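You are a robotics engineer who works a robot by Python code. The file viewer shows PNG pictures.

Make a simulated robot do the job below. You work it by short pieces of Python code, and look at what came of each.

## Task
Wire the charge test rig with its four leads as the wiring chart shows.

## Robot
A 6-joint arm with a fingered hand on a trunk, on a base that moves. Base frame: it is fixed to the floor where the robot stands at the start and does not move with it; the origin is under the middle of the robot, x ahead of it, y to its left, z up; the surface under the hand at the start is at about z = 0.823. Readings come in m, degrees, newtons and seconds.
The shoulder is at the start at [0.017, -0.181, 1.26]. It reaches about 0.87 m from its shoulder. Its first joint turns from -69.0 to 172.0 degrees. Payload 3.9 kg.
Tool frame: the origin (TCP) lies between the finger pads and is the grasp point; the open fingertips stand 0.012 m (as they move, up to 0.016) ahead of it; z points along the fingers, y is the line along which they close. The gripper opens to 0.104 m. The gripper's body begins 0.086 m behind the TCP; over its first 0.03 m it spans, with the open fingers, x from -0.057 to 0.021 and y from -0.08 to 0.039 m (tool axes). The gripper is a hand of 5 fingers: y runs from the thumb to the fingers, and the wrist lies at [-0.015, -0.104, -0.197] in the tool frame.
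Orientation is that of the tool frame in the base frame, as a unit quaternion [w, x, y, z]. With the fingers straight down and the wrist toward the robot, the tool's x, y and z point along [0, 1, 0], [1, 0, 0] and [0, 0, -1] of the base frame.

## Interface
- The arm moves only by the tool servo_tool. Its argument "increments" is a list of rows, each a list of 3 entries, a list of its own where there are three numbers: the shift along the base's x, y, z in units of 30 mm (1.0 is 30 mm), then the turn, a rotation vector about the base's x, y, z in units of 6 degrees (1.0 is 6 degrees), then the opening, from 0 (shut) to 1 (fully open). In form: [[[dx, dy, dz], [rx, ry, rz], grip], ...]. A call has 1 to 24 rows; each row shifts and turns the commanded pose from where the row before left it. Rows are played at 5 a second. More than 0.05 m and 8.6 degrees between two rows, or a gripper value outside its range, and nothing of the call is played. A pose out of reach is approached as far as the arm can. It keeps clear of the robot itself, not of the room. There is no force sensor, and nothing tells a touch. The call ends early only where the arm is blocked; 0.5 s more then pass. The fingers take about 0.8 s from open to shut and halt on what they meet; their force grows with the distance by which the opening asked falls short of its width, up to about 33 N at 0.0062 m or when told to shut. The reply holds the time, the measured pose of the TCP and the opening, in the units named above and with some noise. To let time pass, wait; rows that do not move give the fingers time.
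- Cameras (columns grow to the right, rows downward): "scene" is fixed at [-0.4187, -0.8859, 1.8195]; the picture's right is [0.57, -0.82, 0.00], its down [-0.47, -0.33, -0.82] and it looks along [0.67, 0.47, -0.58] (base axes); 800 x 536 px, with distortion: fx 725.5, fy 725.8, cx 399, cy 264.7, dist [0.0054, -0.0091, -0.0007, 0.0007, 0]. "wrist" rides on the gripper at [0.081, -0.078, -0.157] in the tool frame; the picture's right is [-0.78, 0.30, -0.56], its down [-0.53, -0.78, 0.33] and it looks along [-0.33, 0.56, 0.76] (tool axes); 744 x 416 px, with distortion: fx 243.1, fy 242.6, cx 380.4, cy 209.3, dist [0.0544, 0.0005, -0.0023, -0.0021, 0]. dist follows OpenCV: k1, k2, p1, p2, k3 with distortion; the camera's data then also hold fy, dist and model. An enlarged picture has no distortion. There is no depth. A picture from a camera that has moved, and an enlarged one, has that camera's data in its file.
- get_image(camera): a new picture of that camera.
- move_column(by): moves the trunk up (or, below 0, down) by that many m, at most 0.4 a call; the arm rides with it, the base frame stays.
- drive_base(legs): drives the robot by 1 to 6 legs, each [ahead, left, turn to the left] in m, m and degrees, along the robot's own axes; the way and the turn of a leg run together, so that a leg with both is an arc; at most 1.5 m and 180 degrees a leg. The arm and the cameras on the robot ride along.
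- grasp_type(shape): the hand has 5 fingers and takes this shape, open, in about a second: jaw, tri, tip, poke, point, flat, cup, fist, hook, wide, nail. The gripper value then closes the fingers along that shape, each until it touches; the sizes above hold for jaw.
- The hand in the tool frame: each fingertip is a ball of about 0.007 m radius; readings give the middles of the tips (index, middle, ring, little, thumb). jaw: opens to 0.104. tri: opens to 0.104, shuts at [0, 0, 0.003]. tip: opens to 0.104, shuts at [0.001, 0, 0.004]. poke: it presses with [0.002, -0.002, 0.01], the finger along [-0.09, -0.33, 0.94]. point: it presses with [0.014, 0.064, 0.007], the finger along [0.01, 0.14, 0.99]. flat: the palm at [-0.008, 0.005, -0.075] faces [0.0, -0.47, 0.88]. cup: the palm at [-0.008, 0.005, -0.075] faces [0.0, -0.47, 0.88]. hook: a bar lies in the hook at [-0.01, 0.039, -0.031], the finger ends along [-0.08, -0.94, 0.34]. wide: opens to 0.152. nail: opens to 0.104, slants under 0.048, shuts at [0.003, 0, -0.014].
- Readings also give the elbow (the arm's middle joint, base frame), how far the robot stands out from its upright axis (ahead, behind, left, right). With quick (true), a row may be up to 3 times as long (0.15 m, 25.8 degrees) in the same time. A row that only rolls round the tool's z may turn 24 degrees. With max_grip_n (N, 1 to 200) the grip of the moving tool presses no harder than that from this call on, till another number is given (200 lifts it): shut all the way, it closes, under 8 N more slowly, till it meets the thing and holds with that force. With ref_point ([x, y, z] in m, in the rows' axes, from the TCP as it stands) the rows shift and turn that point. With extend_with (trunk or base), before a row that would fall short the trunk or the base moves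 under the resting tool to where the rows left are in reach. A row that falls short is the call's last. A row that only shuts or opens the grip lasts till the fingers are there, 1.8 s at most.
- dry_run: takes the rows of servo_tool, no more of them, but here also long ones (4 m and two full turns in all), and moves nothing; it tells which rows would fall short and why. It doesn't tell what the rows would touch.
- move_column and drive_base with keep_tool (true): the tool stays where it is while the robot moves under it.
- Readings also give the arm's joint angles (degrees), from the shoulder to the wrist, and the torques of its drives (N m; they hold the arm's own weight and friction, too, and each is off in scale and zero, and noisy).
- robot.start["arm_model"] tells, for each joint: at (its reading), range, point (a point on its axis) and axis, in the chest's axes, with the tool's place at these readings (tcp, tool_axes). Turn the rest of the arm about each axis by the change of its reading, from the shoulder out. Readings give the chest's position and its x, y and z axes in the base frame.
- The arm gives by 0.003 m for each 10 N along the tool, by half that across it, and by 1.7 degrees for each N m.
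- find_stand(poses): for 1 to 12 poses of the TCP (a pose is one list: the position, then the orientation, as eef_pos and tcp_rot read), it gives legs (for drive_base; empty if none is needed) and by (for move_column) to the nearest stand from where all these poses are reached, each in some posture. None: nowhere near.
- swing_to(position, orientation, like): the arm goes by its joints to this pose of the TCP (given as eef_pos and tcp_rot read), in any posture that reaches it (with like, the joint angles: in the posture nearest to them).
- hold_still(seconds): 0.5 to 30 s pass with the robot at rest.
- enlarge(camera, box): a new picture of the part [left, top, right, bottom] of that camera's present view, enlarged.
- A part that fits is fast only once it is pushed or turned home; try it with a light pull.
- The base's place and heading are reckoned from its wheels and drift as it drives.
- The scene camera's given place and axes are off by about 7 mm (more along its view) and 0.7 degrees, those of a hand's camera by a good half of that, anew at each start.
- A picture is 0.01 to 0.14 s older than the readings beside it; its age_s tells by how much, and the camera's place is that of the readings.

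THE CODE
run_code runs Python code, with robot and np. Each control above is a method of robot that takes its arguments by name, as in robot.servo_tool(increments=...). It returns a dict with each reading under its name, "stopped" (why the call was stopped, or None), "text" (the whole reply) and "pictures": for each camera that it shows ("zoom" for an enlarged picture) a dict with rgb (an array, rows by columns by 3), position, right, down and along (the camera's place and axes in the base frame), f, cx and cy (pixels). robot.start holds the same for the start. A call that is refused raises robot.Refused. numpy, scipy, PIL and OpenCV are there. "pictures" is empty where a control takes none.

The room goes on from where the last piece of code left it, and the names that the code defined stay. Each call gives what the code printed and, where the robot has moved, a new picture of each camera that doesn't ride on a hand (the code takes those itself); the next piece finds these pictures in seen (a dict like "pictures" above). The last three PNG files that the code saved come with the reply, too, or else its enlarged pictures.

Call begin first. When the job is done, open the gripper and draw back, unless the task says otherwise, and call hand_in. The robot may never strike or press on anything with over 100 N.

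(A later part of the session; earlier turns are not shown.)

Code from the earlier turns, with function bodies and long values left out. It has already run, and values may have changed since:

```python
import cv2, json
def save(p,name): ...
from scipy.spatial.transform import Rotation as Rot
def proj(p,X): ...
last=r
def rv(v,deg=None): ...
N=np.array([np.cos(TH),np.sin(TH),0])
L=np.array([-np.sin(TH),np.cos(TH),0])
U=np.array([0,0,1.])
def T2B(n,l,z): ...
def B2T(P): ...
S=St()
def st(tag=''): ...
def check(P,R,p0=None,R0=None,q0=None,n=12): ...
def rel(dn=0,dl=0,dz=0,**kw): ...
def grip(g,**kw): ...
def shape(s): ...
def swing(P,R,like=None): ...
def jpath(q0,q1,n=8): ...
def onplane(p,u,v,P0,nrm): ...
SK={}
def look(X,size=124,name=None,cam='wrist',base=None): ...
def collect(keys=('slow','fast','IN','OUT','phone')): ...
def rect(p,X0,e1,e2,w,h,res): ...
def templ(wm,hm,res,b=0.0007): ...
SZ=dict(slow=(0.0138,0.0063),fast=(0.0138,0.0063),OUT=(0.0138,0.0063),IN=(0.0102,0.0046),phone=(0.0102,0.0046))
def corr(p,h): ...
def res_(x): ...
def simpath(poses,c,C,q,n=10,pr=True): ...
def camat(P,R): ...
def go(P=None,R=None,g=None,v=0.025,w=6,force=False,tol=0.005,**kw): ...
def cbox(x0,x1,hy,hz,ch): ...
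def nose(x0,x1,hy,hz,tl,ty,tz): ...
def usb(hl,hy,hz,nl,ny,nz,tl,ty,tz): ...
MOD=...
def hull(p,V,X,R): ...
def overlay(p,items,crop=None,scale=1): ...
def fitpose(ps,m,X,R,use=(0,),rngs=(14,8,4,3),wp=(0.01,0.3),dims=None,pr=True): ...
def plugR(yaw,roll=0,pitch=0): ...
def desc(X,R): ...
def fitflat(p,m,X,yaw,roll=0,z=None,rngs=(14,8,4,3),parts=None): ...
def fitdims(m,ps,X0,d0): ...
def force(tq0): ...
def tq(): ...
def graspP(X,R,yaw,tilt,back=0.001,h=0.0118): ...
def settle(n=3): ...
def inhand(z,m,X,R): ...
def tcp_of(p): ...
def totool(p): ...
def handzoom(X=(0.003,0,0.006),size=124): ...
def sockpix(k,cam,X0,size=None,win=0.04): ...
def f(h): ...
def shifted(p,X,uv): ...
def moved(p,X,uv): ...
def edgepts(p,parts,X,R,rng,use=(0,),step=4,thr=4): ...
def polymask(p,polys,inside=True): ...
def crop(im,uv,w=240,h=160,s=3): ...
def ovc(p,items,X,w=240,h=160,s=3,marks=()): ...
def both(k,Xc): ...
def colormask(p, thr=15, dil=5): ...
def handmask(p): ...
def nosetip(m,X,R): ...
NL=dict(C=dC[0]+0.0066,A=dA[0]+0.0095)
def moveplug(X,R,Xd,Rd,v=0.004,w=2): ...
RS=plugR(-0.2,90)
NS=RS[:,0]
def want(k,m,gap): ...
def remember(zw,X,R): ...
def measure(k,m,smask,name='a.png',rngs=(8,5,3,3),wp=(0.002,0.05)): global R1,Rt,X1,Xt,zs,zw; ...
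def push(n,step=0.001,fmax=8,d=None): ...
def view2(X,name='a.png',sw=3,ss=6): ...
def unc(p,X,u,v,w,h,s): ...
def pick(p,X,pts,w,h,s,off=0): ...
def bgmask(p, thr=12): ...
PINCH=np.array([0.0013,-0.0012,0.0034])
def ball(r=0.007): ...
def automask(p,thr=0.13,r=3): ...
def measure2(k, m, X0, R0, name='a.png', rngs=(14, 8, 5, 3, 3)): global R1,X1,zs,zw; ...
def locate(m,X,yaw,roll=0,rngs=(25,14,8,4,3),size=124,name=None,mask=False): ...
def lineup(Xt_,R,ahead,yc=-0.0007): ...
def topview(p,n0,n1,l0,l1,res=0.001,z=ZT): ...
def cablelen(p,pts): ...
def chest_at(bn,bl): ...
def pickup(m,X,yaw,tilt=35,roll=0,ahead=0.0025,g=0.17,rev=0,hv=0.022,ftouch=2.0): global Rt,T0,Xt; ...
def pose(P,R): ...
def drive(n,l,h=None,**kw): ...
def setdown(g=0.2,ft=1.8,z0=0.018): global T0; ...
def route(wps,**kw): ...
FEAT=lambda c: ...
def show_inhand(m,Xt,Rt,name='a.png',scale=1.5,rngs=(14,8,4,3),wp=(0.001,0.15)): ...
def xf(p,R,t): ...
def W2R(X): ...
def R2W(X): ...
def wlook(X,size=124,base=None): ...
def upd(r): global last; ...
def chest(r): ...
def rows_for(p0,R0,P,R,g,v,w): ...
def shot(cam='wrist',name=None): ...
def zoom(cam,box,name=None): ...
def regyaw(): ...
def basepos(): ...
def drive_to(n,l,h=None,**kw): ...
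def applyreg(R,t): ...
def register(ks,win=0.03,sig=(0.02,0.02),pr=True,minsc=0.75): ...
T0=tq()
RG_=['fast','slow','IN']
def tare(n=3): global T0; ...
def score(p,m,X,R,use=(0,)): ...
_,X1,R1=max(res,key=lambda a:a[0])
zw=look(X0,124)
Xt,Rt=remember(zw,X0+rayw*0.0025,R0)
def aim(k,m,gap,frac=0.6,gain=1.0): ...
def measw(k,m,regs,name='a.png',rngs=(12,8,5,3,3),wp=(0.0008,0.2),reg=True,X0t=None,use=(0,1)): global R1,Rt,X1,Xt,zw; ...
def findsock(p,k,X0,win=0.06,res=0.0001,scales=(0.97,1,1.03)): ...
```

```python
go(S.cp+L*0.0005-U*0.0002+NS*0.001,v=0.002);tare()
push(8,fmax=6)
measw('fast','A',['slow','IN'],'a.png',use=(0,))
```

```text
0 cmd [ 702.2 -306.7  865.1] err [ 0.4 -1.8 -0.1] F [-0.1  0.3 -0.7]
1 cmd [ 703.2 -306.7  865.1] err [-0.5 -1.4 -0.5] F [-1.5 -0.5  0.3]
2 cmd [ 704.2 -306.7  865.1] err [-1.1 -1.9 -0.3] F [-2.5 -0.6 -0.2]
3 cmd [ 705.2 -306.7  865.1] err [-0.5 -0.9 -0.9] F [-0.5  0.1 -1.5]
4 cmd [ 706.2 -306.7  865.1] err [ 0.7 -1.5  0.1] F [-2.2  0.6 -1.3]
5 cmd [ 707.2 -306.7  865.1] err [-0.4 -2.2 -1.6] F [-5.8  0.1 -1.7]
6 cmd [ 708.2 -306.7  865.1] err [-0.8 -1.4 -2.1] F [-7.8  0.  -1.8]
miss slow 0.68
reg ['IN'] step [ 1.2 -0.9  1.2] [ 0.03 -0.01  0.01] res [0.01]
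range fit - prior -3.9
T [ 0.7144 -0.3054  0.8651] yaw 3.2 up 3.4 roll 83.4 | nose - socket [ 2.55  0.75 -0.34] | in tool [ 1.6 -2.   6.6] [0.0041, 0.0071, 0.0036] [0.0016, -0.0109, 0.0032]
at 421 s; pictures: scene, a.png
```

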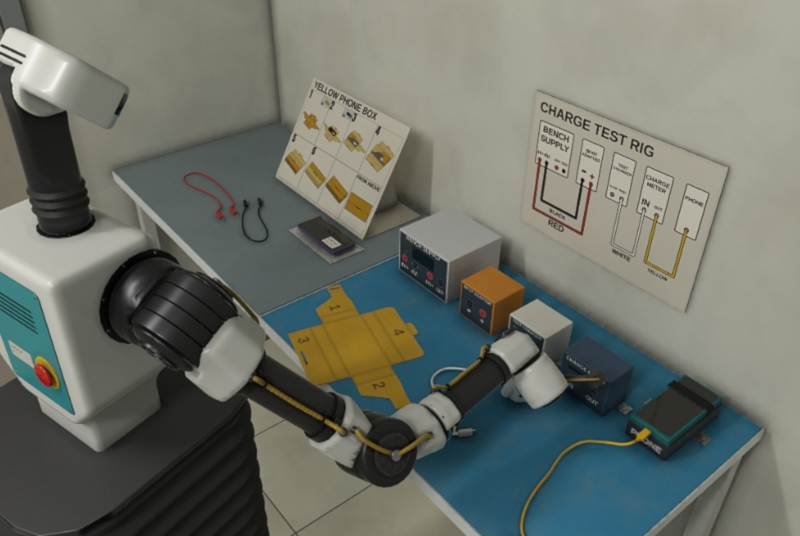

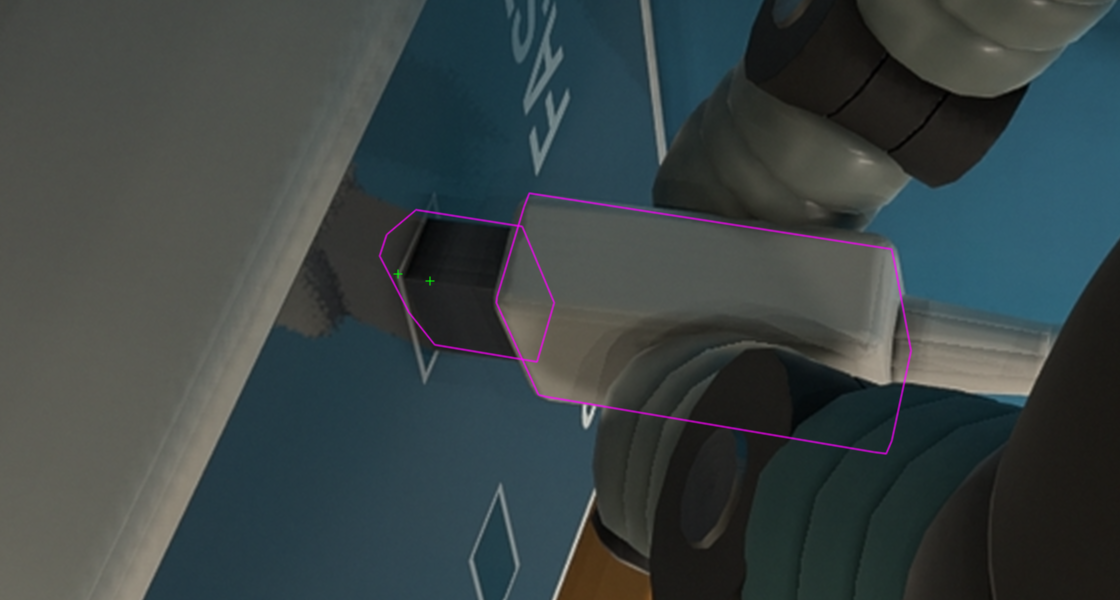

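```python
go(S.cp+U*0.0012+L*0.0008,rv(N,2)@S.cR,force=True,tol=1)
grip(0.0,max_grip_n=22)
push(5,fmax=13)
measw('fast','A',['slow','IN'],'a.png',use=(0,))
```

```text
0 cmd [ 710.4 -306.8  867.5] err [-1.  -2.7 -2.1] F [-6.1 -1.1 -0.1]
1 cmd [ 711.4 -306.8  867.5] err [-1.2 -3.9 -0.7] F [-7.9 -0.9 -0.1]
2 cmd [ 712.4 -306.8  867.5] err [-2.  -3.4 -0.4] F [-8.1 -1.5 -0.5]
3 cmd [ 713.4 -306.8  867.5] err [-2.6 -2.2 -1.4] F [-11.3  -1.6   0.4]
4 cmd [ 714.4 -306.8  867.5] err [-3.4 -4.3 -0.3] F [-11.4  -0.3  -1.1]
miss slow 0.7
reg ['IN'] step [-0.3 -1.1 -0.2] [ 0.01  0.   -0.01] res [0.02]
range fit - prior -4.8
T [ 0.7155 -0.3069  0.8686] yaw 5.1 up -3.1 roll 89.0 | nose - socket [ 3.6  -0.08  0.7 ] | in tool [ 0.5 -1.9  6. ] [0.0006, 0.006, 0.0041] [0.0015, -0.0107, 0.0033]
at 425 s; pictures: scene, a.png
```

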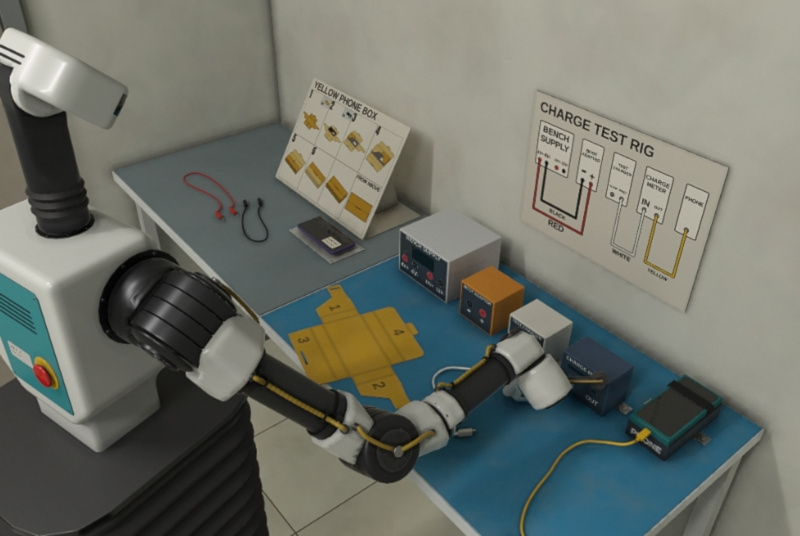

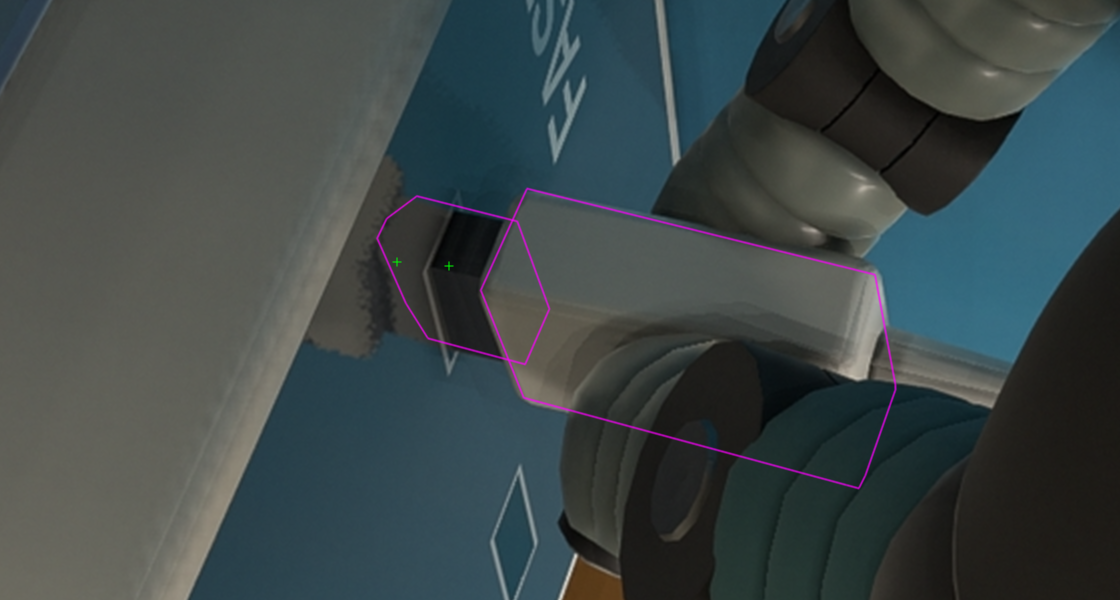

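```python
go(S.cp+L*0.0018-U*0.0005,force=True,tol=1,v=0.001)
grip(0.0,max_grip_n=33)
push(5,fmax=17)
measw('fast','A',['slow','IN'],'a.png',use=(0,),reg=False)
```

```text
0 cmd [ 715.1 -306.1  866.8] err [-2.7 -2.1 -1.8] F [-12.5  -2.    0.7]
1 cmd [ 716.1 -306.1  866.8] err [-4.3 -3.7 -0.8] F [-11.8  -1.   -0.7]
2 cmd [ 717.1 -306.1  866.8] err [-5.  -4.1 -1.2] F [-13.5  -0.5  -0.5]
3 cmd [ 718.1 -306.1  866.8] err [-5.8 -4.1 -1.3] F [-15.8  -2.4   0.7]
4 cmd [ 719.1 -306.1  866.8] err [-4.2 -3.2 -1.1] F [-11.2  -1.6  -0.7]
range fit - prior -2.8
T [ 0.7174 -0.3052  0.8669] yaw 2.3 up 2.0 roll 90.3 | nose - socket [5.66 0.57 0.92] | in tool [ 0.1 -0.9  5.3] [0.002, 0.0071, 0.0037] [-0.0002, -0.0087, 0.0024]
at 428 s; pictures: scene, a.png
```

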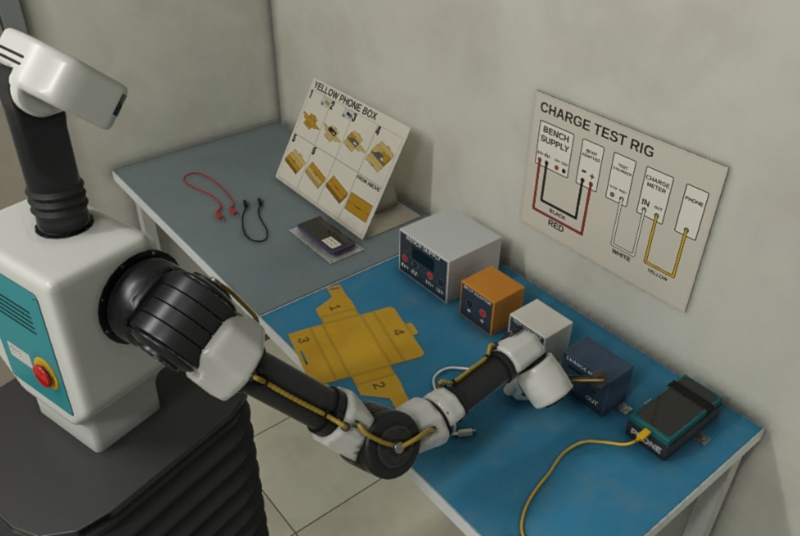

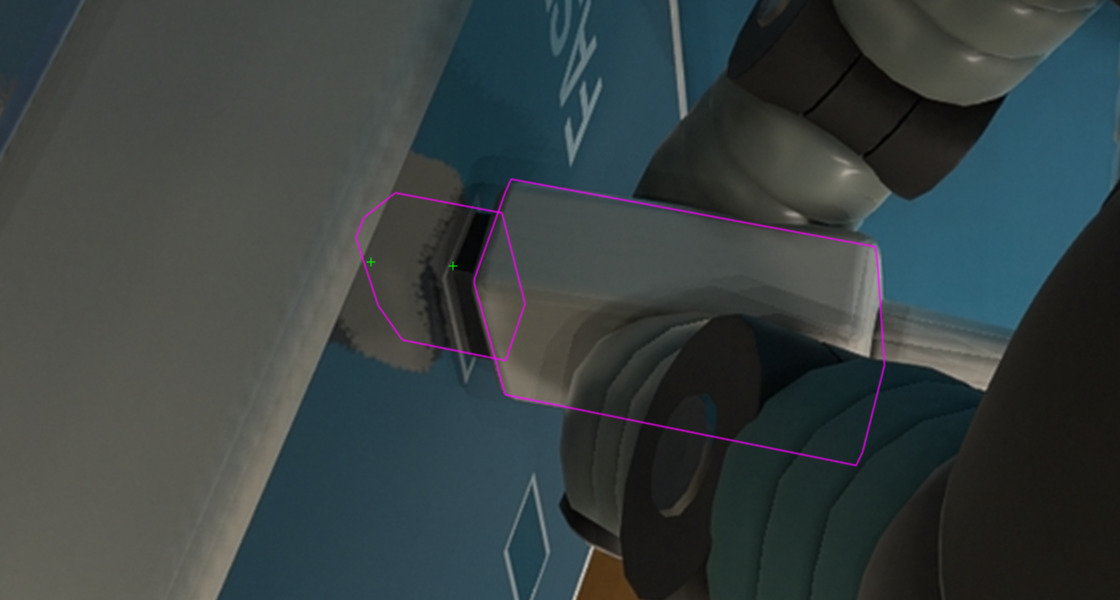

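```python
def wv(k,name='a.png',w=400,h=230,s=3):
    X=SK[k]-NS*0.012;z=look(X,124);save(ovc(z,[],X,w=w,h=h,s=s),name);return z
push(6,fmax=19);wv('fast');
```

```text
0 cmd [ 720.1 -306.2  866.8] err [-3.7 -3.4 -0.6] F [-12.   -1.5  -1.1]
1 cmd [ 721.1 -306.2  866.8] err [-4.6 -3.4 -0.7] F [-15.8  -0.3   1.2]
2 cmd [ 722.1 -306.2  866.8] err [-5.3 -3.3 -0.9] F [-17.6  -1.7   2. ]
3 cmd [ 723.1 -306.2  866.8] err [-5.4 -3.9 -0.6] F [-18.6  -0.5   1.7]
4 cmd [ 724.1 -306.2  866.8] err [-6.  -3.7 -1.1] F [-18.7  -1.5   0.9]
5 cmd [ 725.1 -306.2  866.8] err [-5.5 -5.1 -0.6] F [-18.4  -1.4   0.6]
at 431 s; pictures: scene, a.png
```

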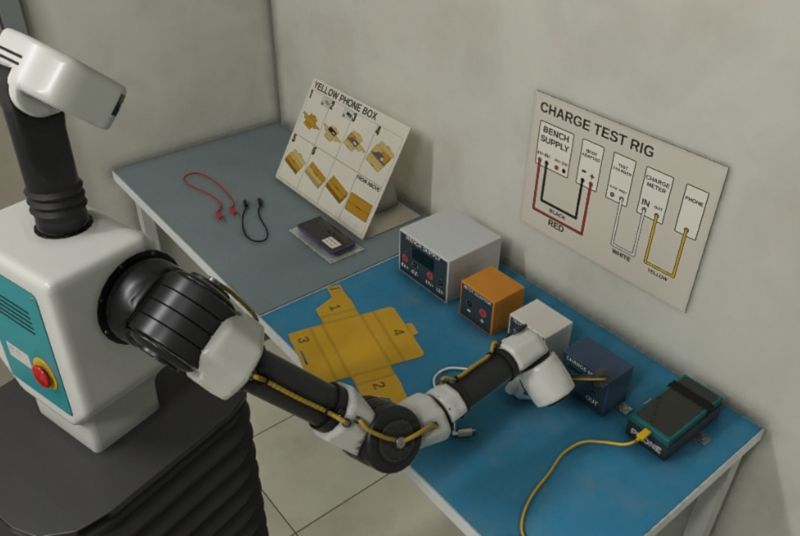

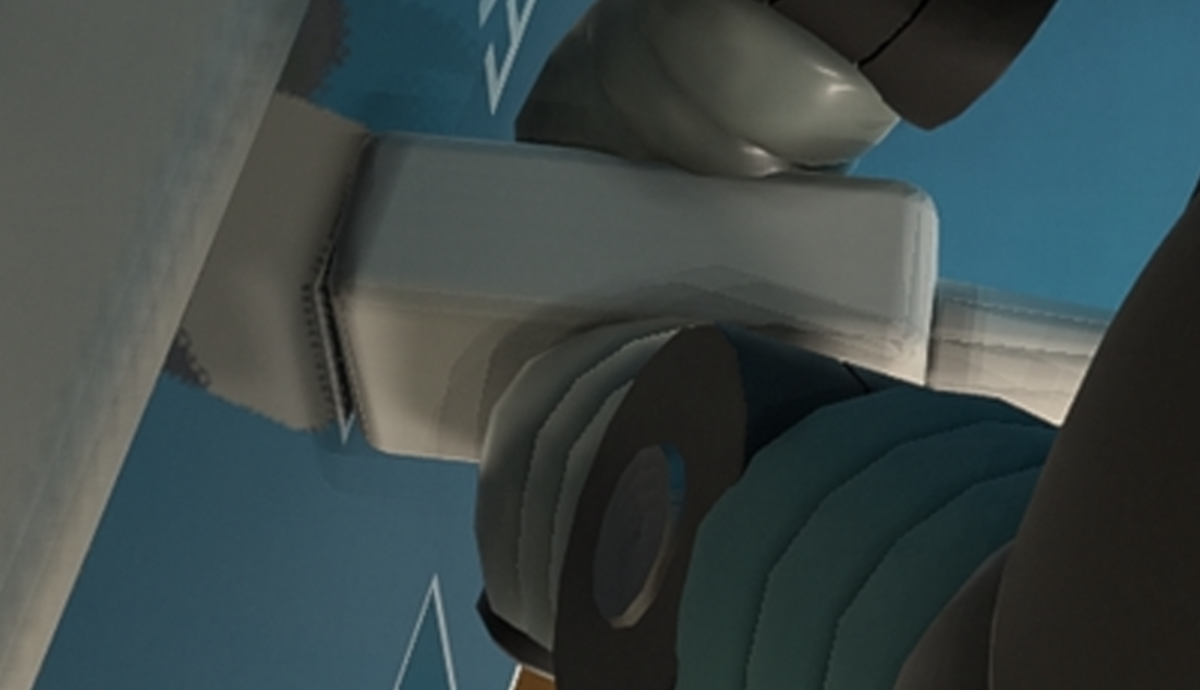

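```python
def ease(f=3.5,n=12):
    for i in range(n):
        go(S.cp-NS*0.0013,force=True,tol=1);F=force(T0)
        if F[0]>-f:break
    print('eased',i,F.round(1))
ease();grip(0.18);wv('fast','a.png')
def seated(k,m,name='b.png',regs=None,cam_reg=True):
    global X1,R1,Xt,Rt,zw
    zw=look(SK[k]-NS*0.012,124);zw['excl']=False
    X0=SK[k]-NS*(MOD[m][0][:,0].max()+0.0003)
    X1,R1=fitpose([zw],m,X0,RS,rngs=(20,10,5,3),wp=(0.002,0.1),pr=False)
    d=X1-zw['position'];X1=zw['position']+d/np.linalg.norm(d)*np.linalg.norm(X0-zw['position'])
    Xt,Rt=remember(zw,X1,R1)
    print(desc(X1,R1),'centre - seated',(B2T(X1-X0)*1000).round(1),'centre rel pinch',(B2T(S.R@(Xt-PINCH))*1000).round(1))
    if name:save(ovc(zw,[(m,X1,R1)],SK[k]-NS*0.012,w=400,h=230,s=3,marks=[SK[k]]),name)
register(['slow','IN'],sig=(0.003,0.004),minsc=0.65)
seated('fast','A')
```

```text
eased 6 [-2.2 -1.8 -0.1]
miss slow 0.3
reg ['IN'] step [-0.5 -0.   0.1] [-0.   -0.   -0.01] res [0.01]
T [ 0.7198 -0.3046  0.8667] yaw -2.8 up 5.9 roll 89.1 centre - seated [-1.2  0.2 -0. ] centre rel pinch [-1.4  1.3 -0.7]
at 434 s; pictures: scene, a.png, b.png
```

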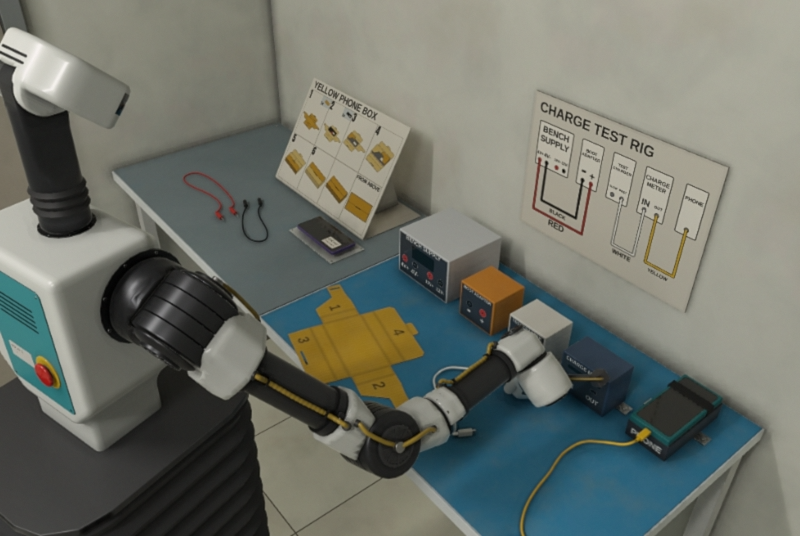

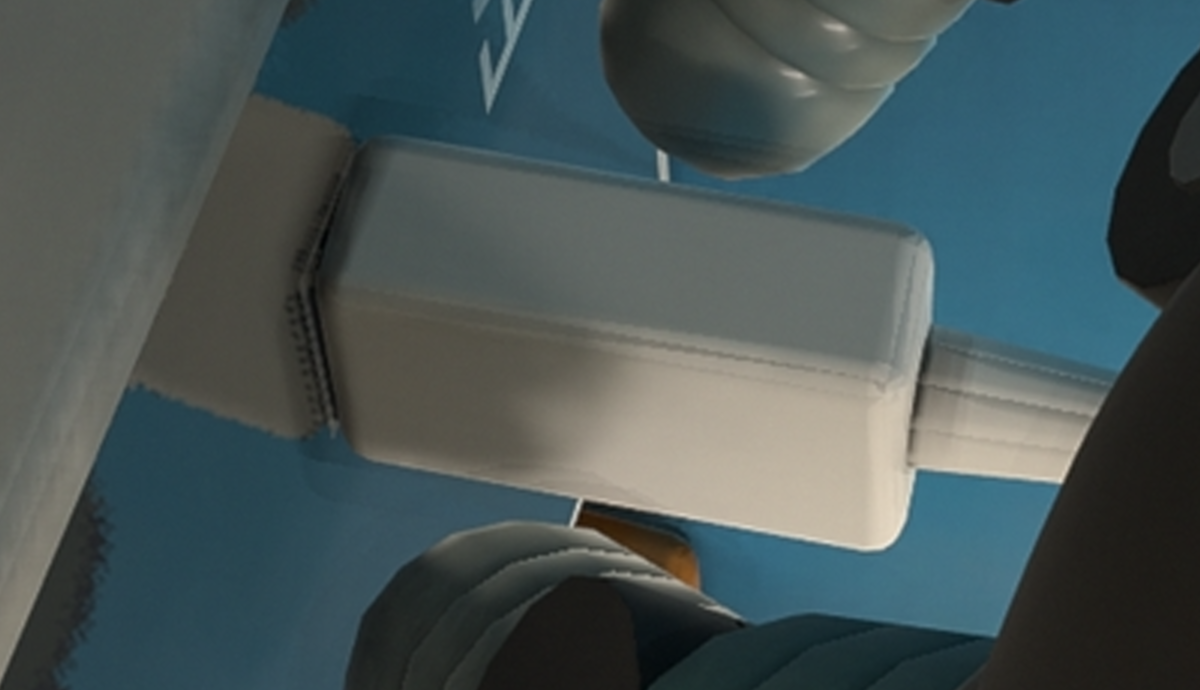

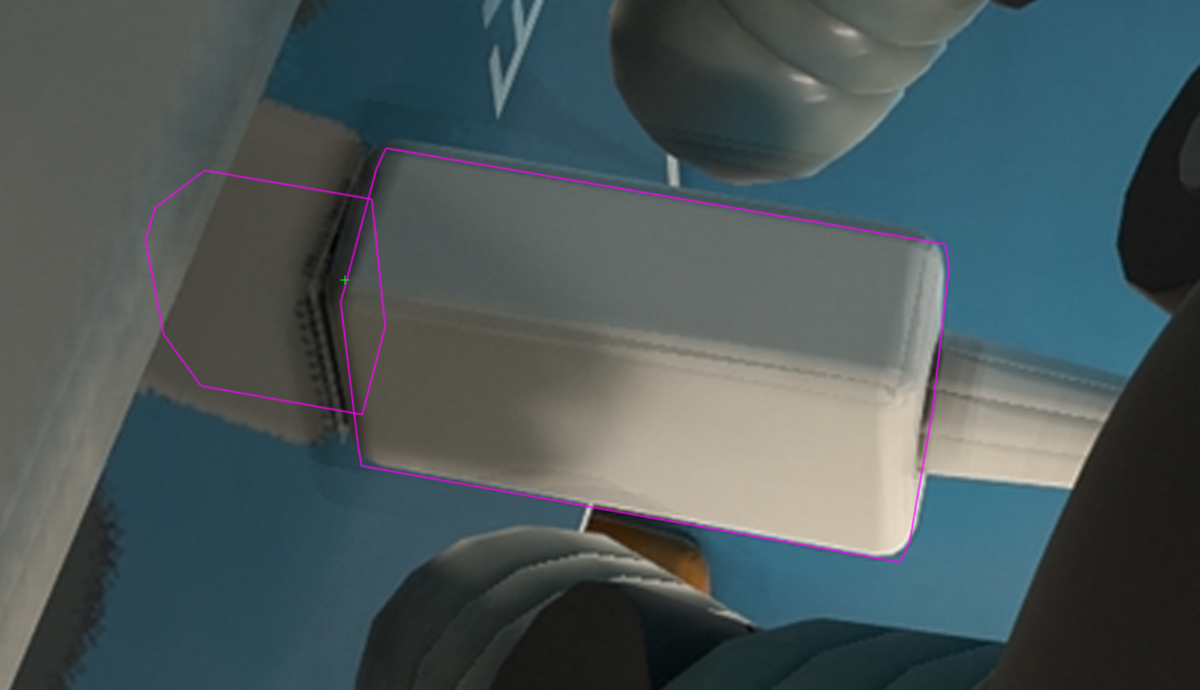

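```python
rel(dn=-0.006,dl=0.0013,dz=-0.0003,v=0.002);tare()
grip(0.0,max_grip_n=33)
push(3,fmax=19);go(S.cp+U*0.002,force=True,tol=1,v=0.001)
push(7,fmax=19);wv('fast','a.png')
go(S.cp-U*0.001,force=True,tol=1,v=0.001);ease();grip(0.18);wv('fast','b.png');
```

```text
0 cmd [ 710.5 -304.9  866.7] err [ 0.7 -2.1  1.3] F [-2.1 -0.3  2.1]
1 cmd [ 711.5 -304.9  866.7] err [ 0.1 -2.4  1.2] F [-5.   0.2  2.7]
2 cmd [ 712.5 -304.9  866.7] err [-0.5 -3.1 -0.1] F [-5.3  2.1  1.1]
0 cmd [ 713.5 -304.9  868.7] err [-1.4 -3.1 -1.6] F [-8.   0.5  0.9]
1 cmd [ 714.5 -304.9  868.7] err [-2.7 -2.2 -1.6] F [-6.7  1.6 -0. ]
2 cmd [ 715.5 -304.9  868.7] err [-3.3 -2.3 -1.4] F [-6.8  2.8 -1.7]
3 cmd [ 716.5 -304.9  868.7] err [-4.1 -2.2 -1.6] F [-13.1   1.1   1.4]
4 cmd [ 717.5 -304.9  868.7] err [-4.6 -4.2 -0.9] F [-14.8   2.6   0.7]
5 cmd [ 718.5 -304.9  868.7] err [-5.4 -4.1 -1.2] F [-17.1   1.5   2.1]
6 cmd [ 719.5 -304.9  868.7] err [-5.3 -3.2 -1.9] F [-17.2   2.9   1.3]
eased 4 [-3.5  1.6 -0.8]
at 448 s; pictures: scene, a.png, b.png
```

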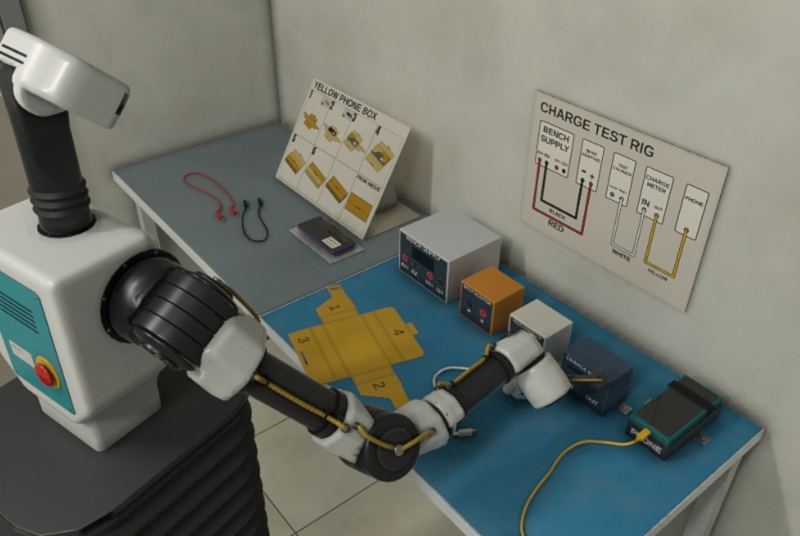

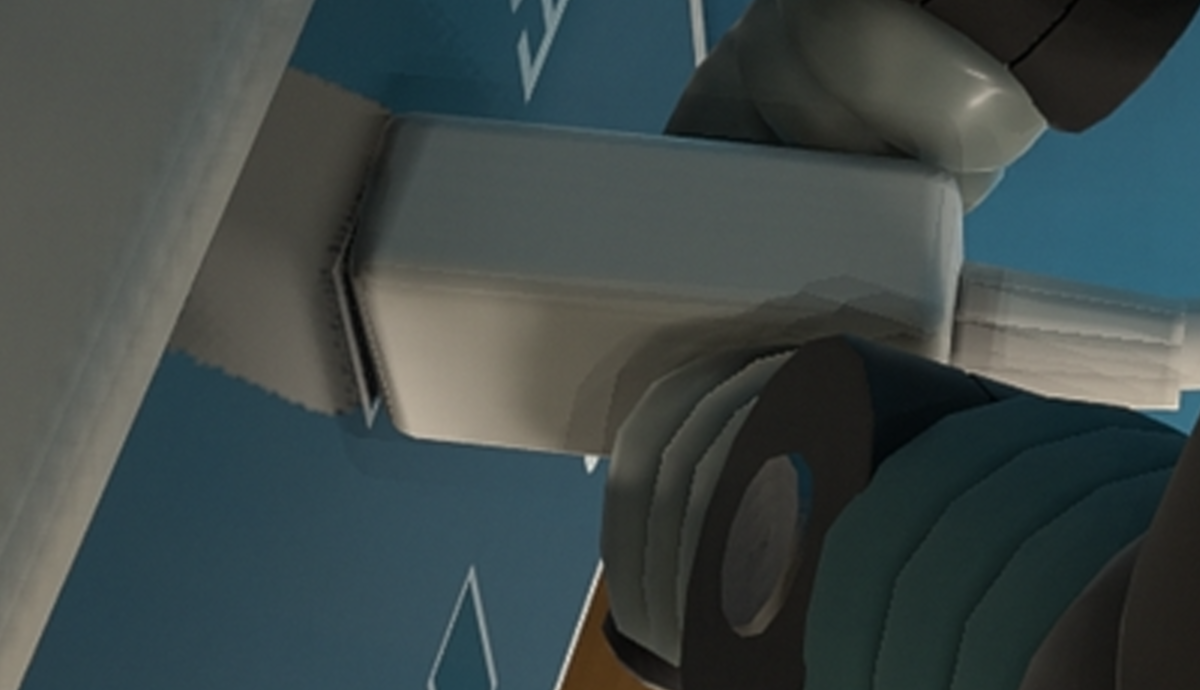

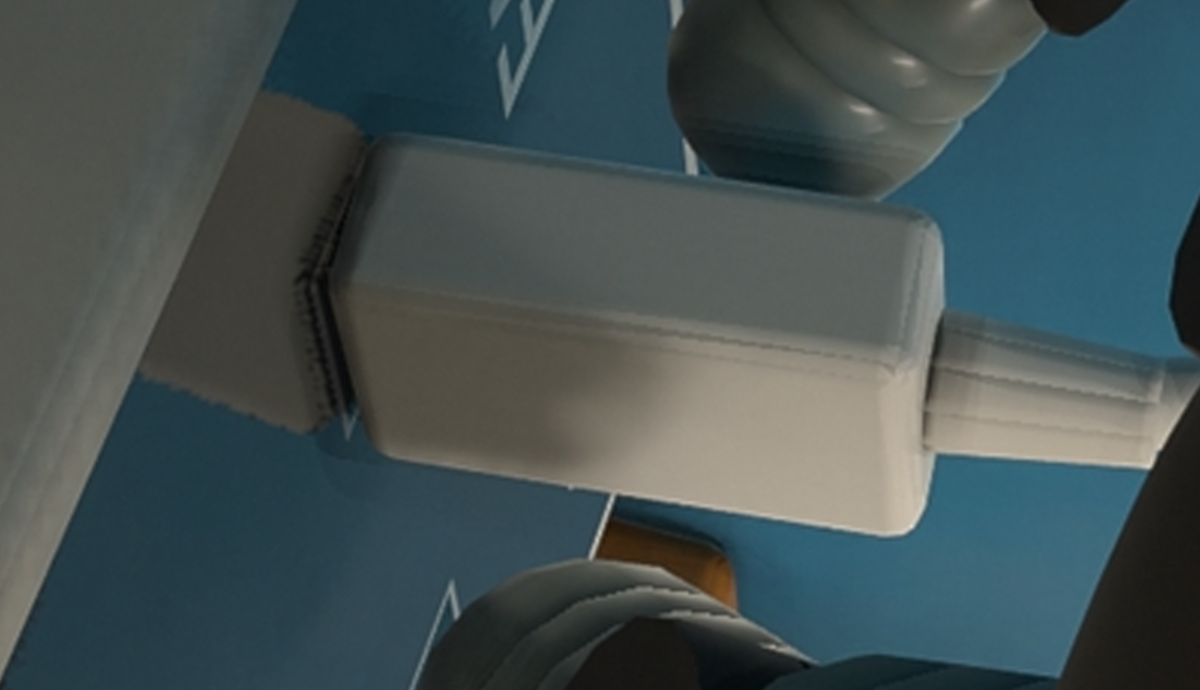

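```python
homeP,homeR=S.cp.copy(),S.cR.copy()
go(S.cp-S.cR[:,2]*0.03-L*0.01,v=0.005)
go(S.cp+T2B(-0.02,-0.03,0.035),rv(N,15)@S.cR,v=0.01)
def seat_scene(k,m,name='a.png'):
    X0=SK[k]-NS*(MOD[m][0][:,0].max())
    zs=look(X0,133,cam='scene');zs['excl']=False
    zw=look(X0,124)
    ims=[ovc(zs,[],X0,w=130,h=100,s=6),ovc(zs,[([MOD[m][0]],X0,RS)],X0,w=130,h=100,s=6,marks=[SK[k]])]
    save(np.hstack(ims),name);return zs,zw
zs,zw=seat_scene('fast','A');save(zw,'b.png')
```

```text
at 451 s; pictures: scene, a.png, b.png
```

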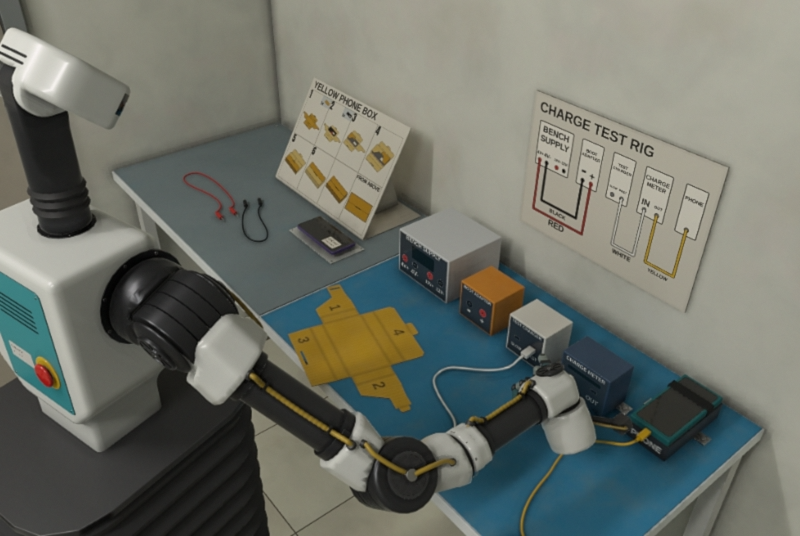

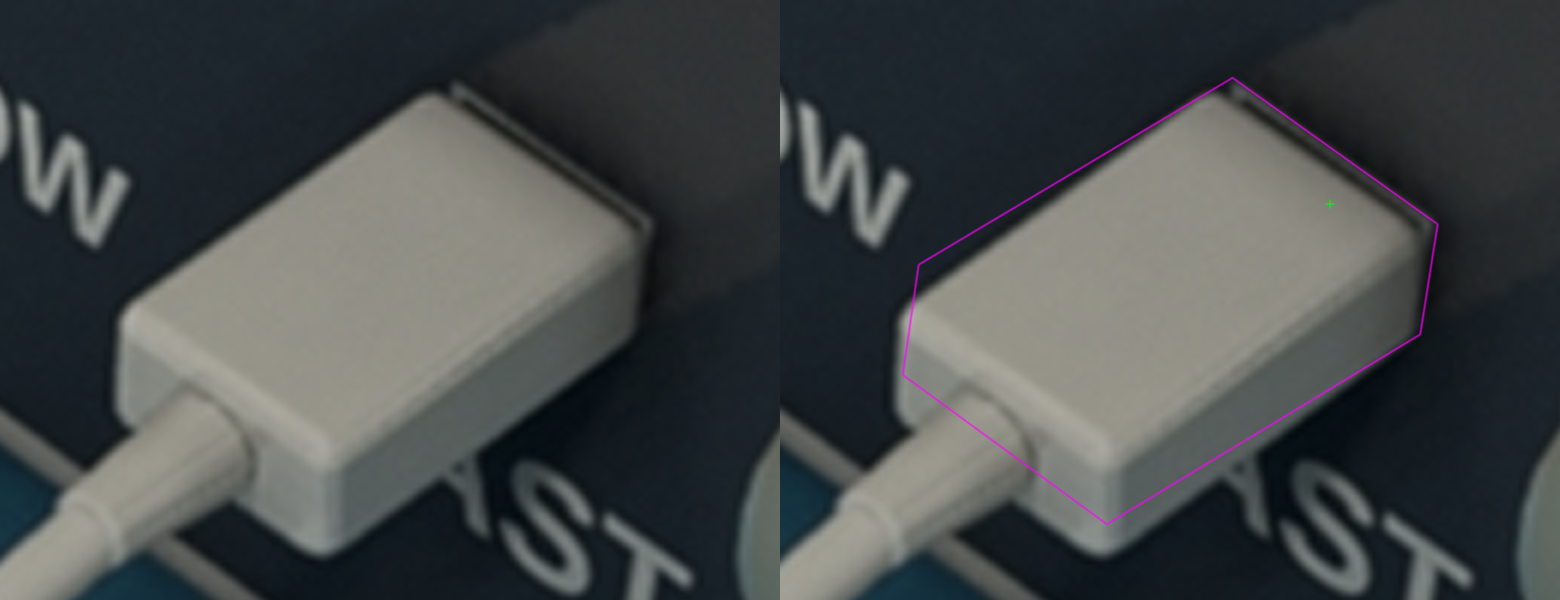

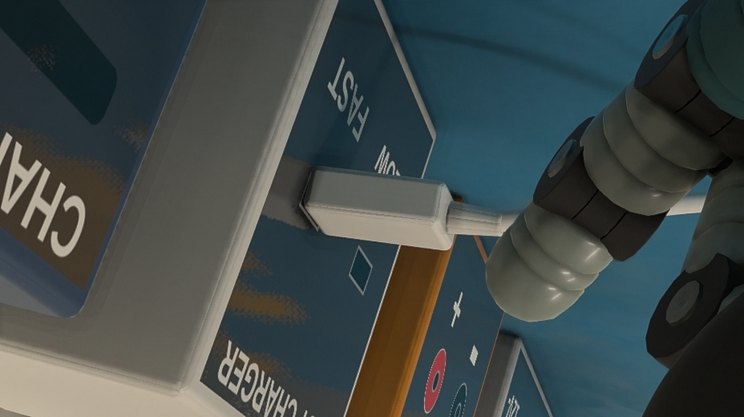

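```python
go(homeP-homeR[:,2]*0.03-L*0.01,homeR,v=0.01)
go(homeP-NS*0.001+U*0.001,homeR,v=0.005);tare()
grip(0.0,max_grip_n=33);print(force(T0))
push(3,step=0.001,fmax=99,d=U);wv('fast','a.png')
for i in range(8):
    F=force(T0);go(S.cp+NS*0.001+U*(0.0004 if F[2]>-3 else 0),force=True,tol=1);F=force(T0);print(i,(B2T(S.p-S.cp)*1000).round(1),F.round(1))
    if F[0]<-17:break
wv('fast','b.png');
```

```text
[-0.0317  0.381  -0.9461]
0 cmd [ 712.  -304.9  869.7] err [ 3.6 -3.1 -1.1] F [ 4.6  0.6 -2.4]
1 cmd [ 712.  -304.9  870.7] err [ 3.1 -2.7 -1. ] F [ 5.6  0.5 -3.7]
2 cmd [ 712.  -304.9  871.7] err [ 3.1 -2.7 -1.8] F [ 1.1 -1.8 -2.5]
0 [ 2.6 -2.2 -1.1] [-1.2 -0.3 -3.7]
1 [ 1.6 -2.2 -0.8] [-2.5 -0.1 -3.7]
2 [ 0.2 -3.6 -1.6] [-7.6 -1.2 -2.1]
3 [-0.6 -3.5 -2.2] [-9.8 -1.8 -2. ]
4 [-1.4 -3.6 -2.5] [-11.   -1.   -2.6]
5 [-2.2 -3.8 -2.5] [-7.1  1.  -5.4]
6 [-3.  -3.8 -3.5] [-13.2   0.6  -3. ]
7 [-3.7 -3.8 -3.8] [-14.4   1.5  -4.6]
at 463 s; pictures: scene, a.png, b.png
```

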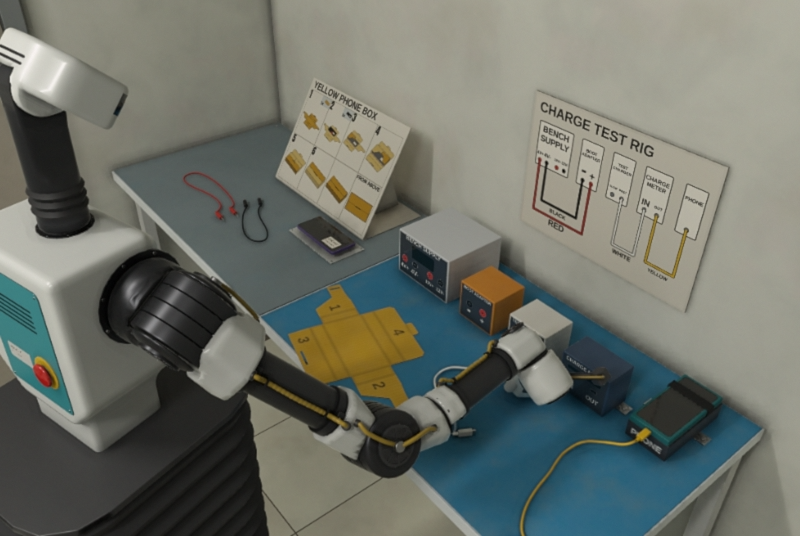

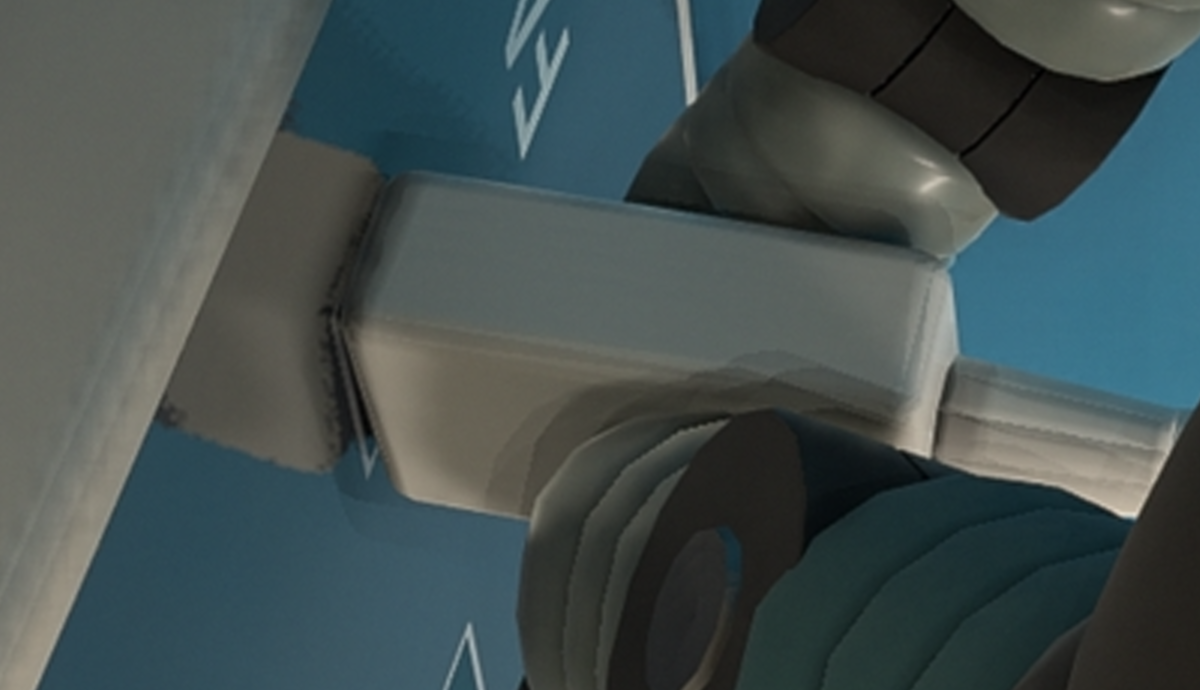

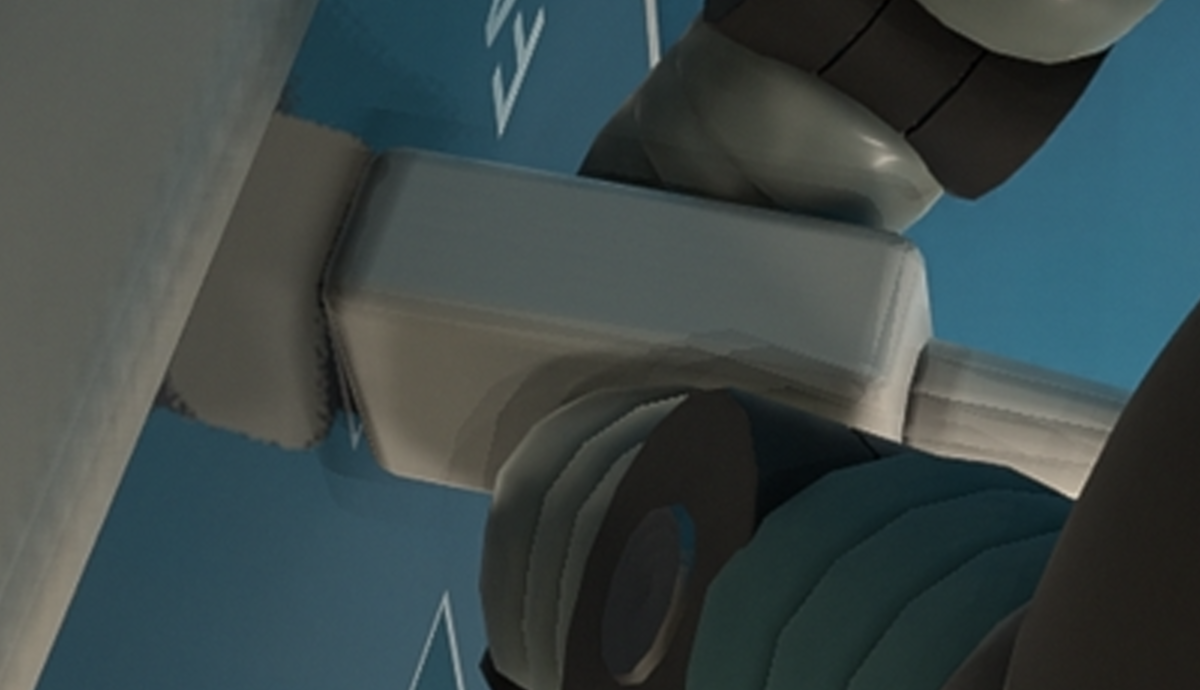

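```python
push(3,step=0.001,fmax=99,d=L);push(1,fmax=99);wv('fast','a.png');
```

```text
0 cmd [ 720.  -303.9  873.7] err [-2.4 -5.  -2.5] F [-15.7  -0.6  -2.5]
1 cmd [ 720.  -302.9  873.7] err [-2.3 -5.9 -2.2] F [-14.3  -1.   -4.1]
2 cmd [ 720.  -301.9  873.7] err [-3.2 -5.3 -2.9] F [-16.3  -1.4  -2.3]
0 cmd [ 721.  -301.9  873.7] err [-4.  -5.1 -3. ] F [-18.8  -2.1  -1.6]
at 464 s; pictures: scene, a.png
```

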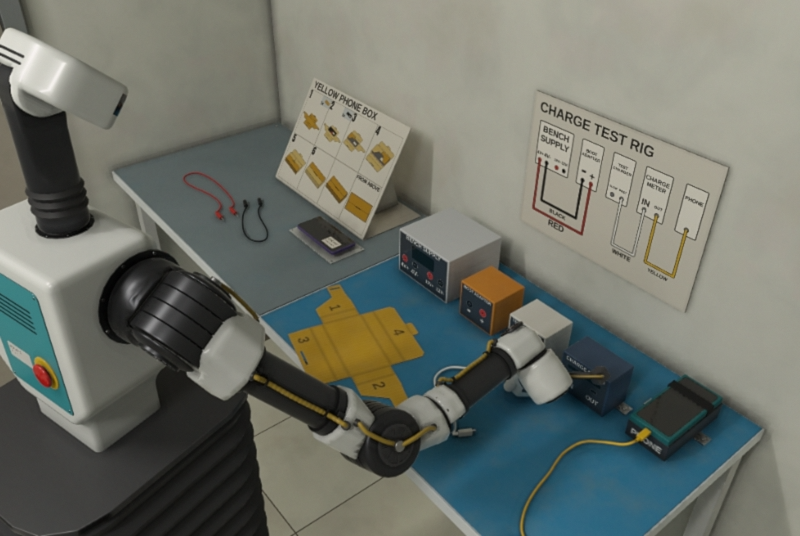

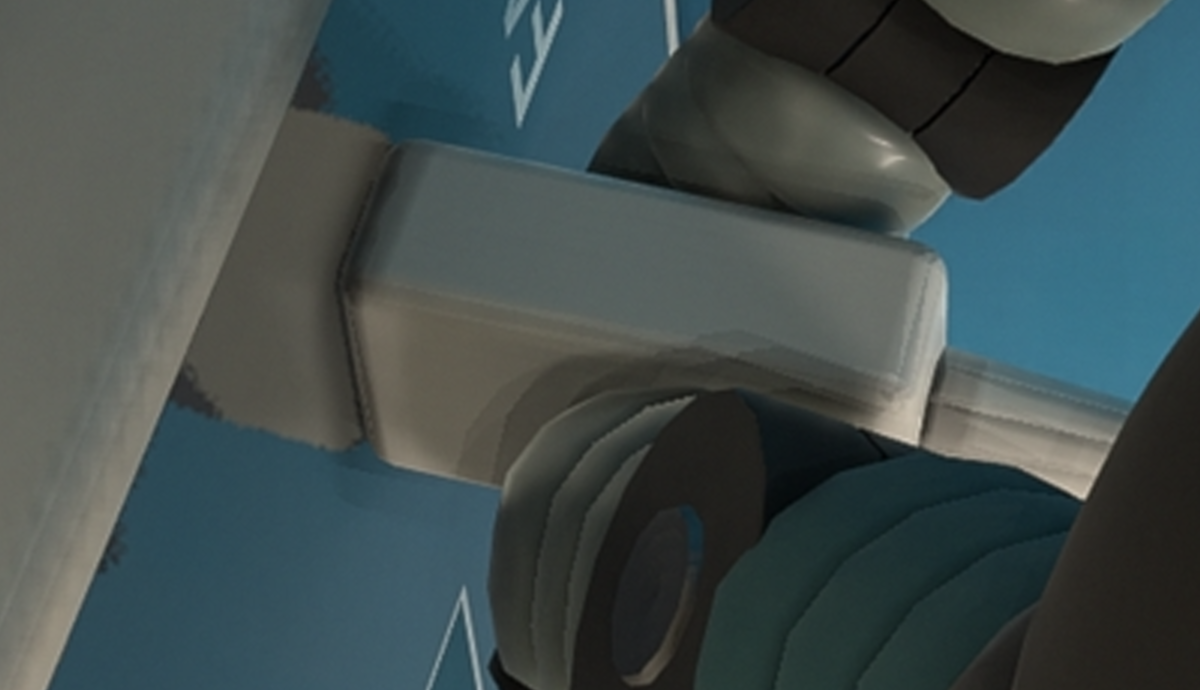

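```python
go(S.cp-NS*0.003-U*0.001-L*0.0005,force=True,tol=1,v=0.001);print(force(T0))
grip(0.19);wv('fast','b.png')
go(S.cp-S.cR[:,2]*0.03-L*0.01,v=0.005)
go(S.cp+T2B(-0.02,-0.03,0.035),rv(N,15)@S.cR,v=0.01)
zs,zw=seat_scene('fast','A')
```

```text
[-11.5891  -0.8794  -3.4748]
LARGE ERR T [ 0.681  -0.3712  0.9084] err [ 1.4 -5.1 -0.4] rot err [0.1 0.  0.1] w 0.0196 q [ 20.7  44.9  66.1  99.7 -62.3 116.9] elb [ 0.27 -0.47  1.05] t 470.0
at 470 s; pictures: scene, b.png, a.png
```

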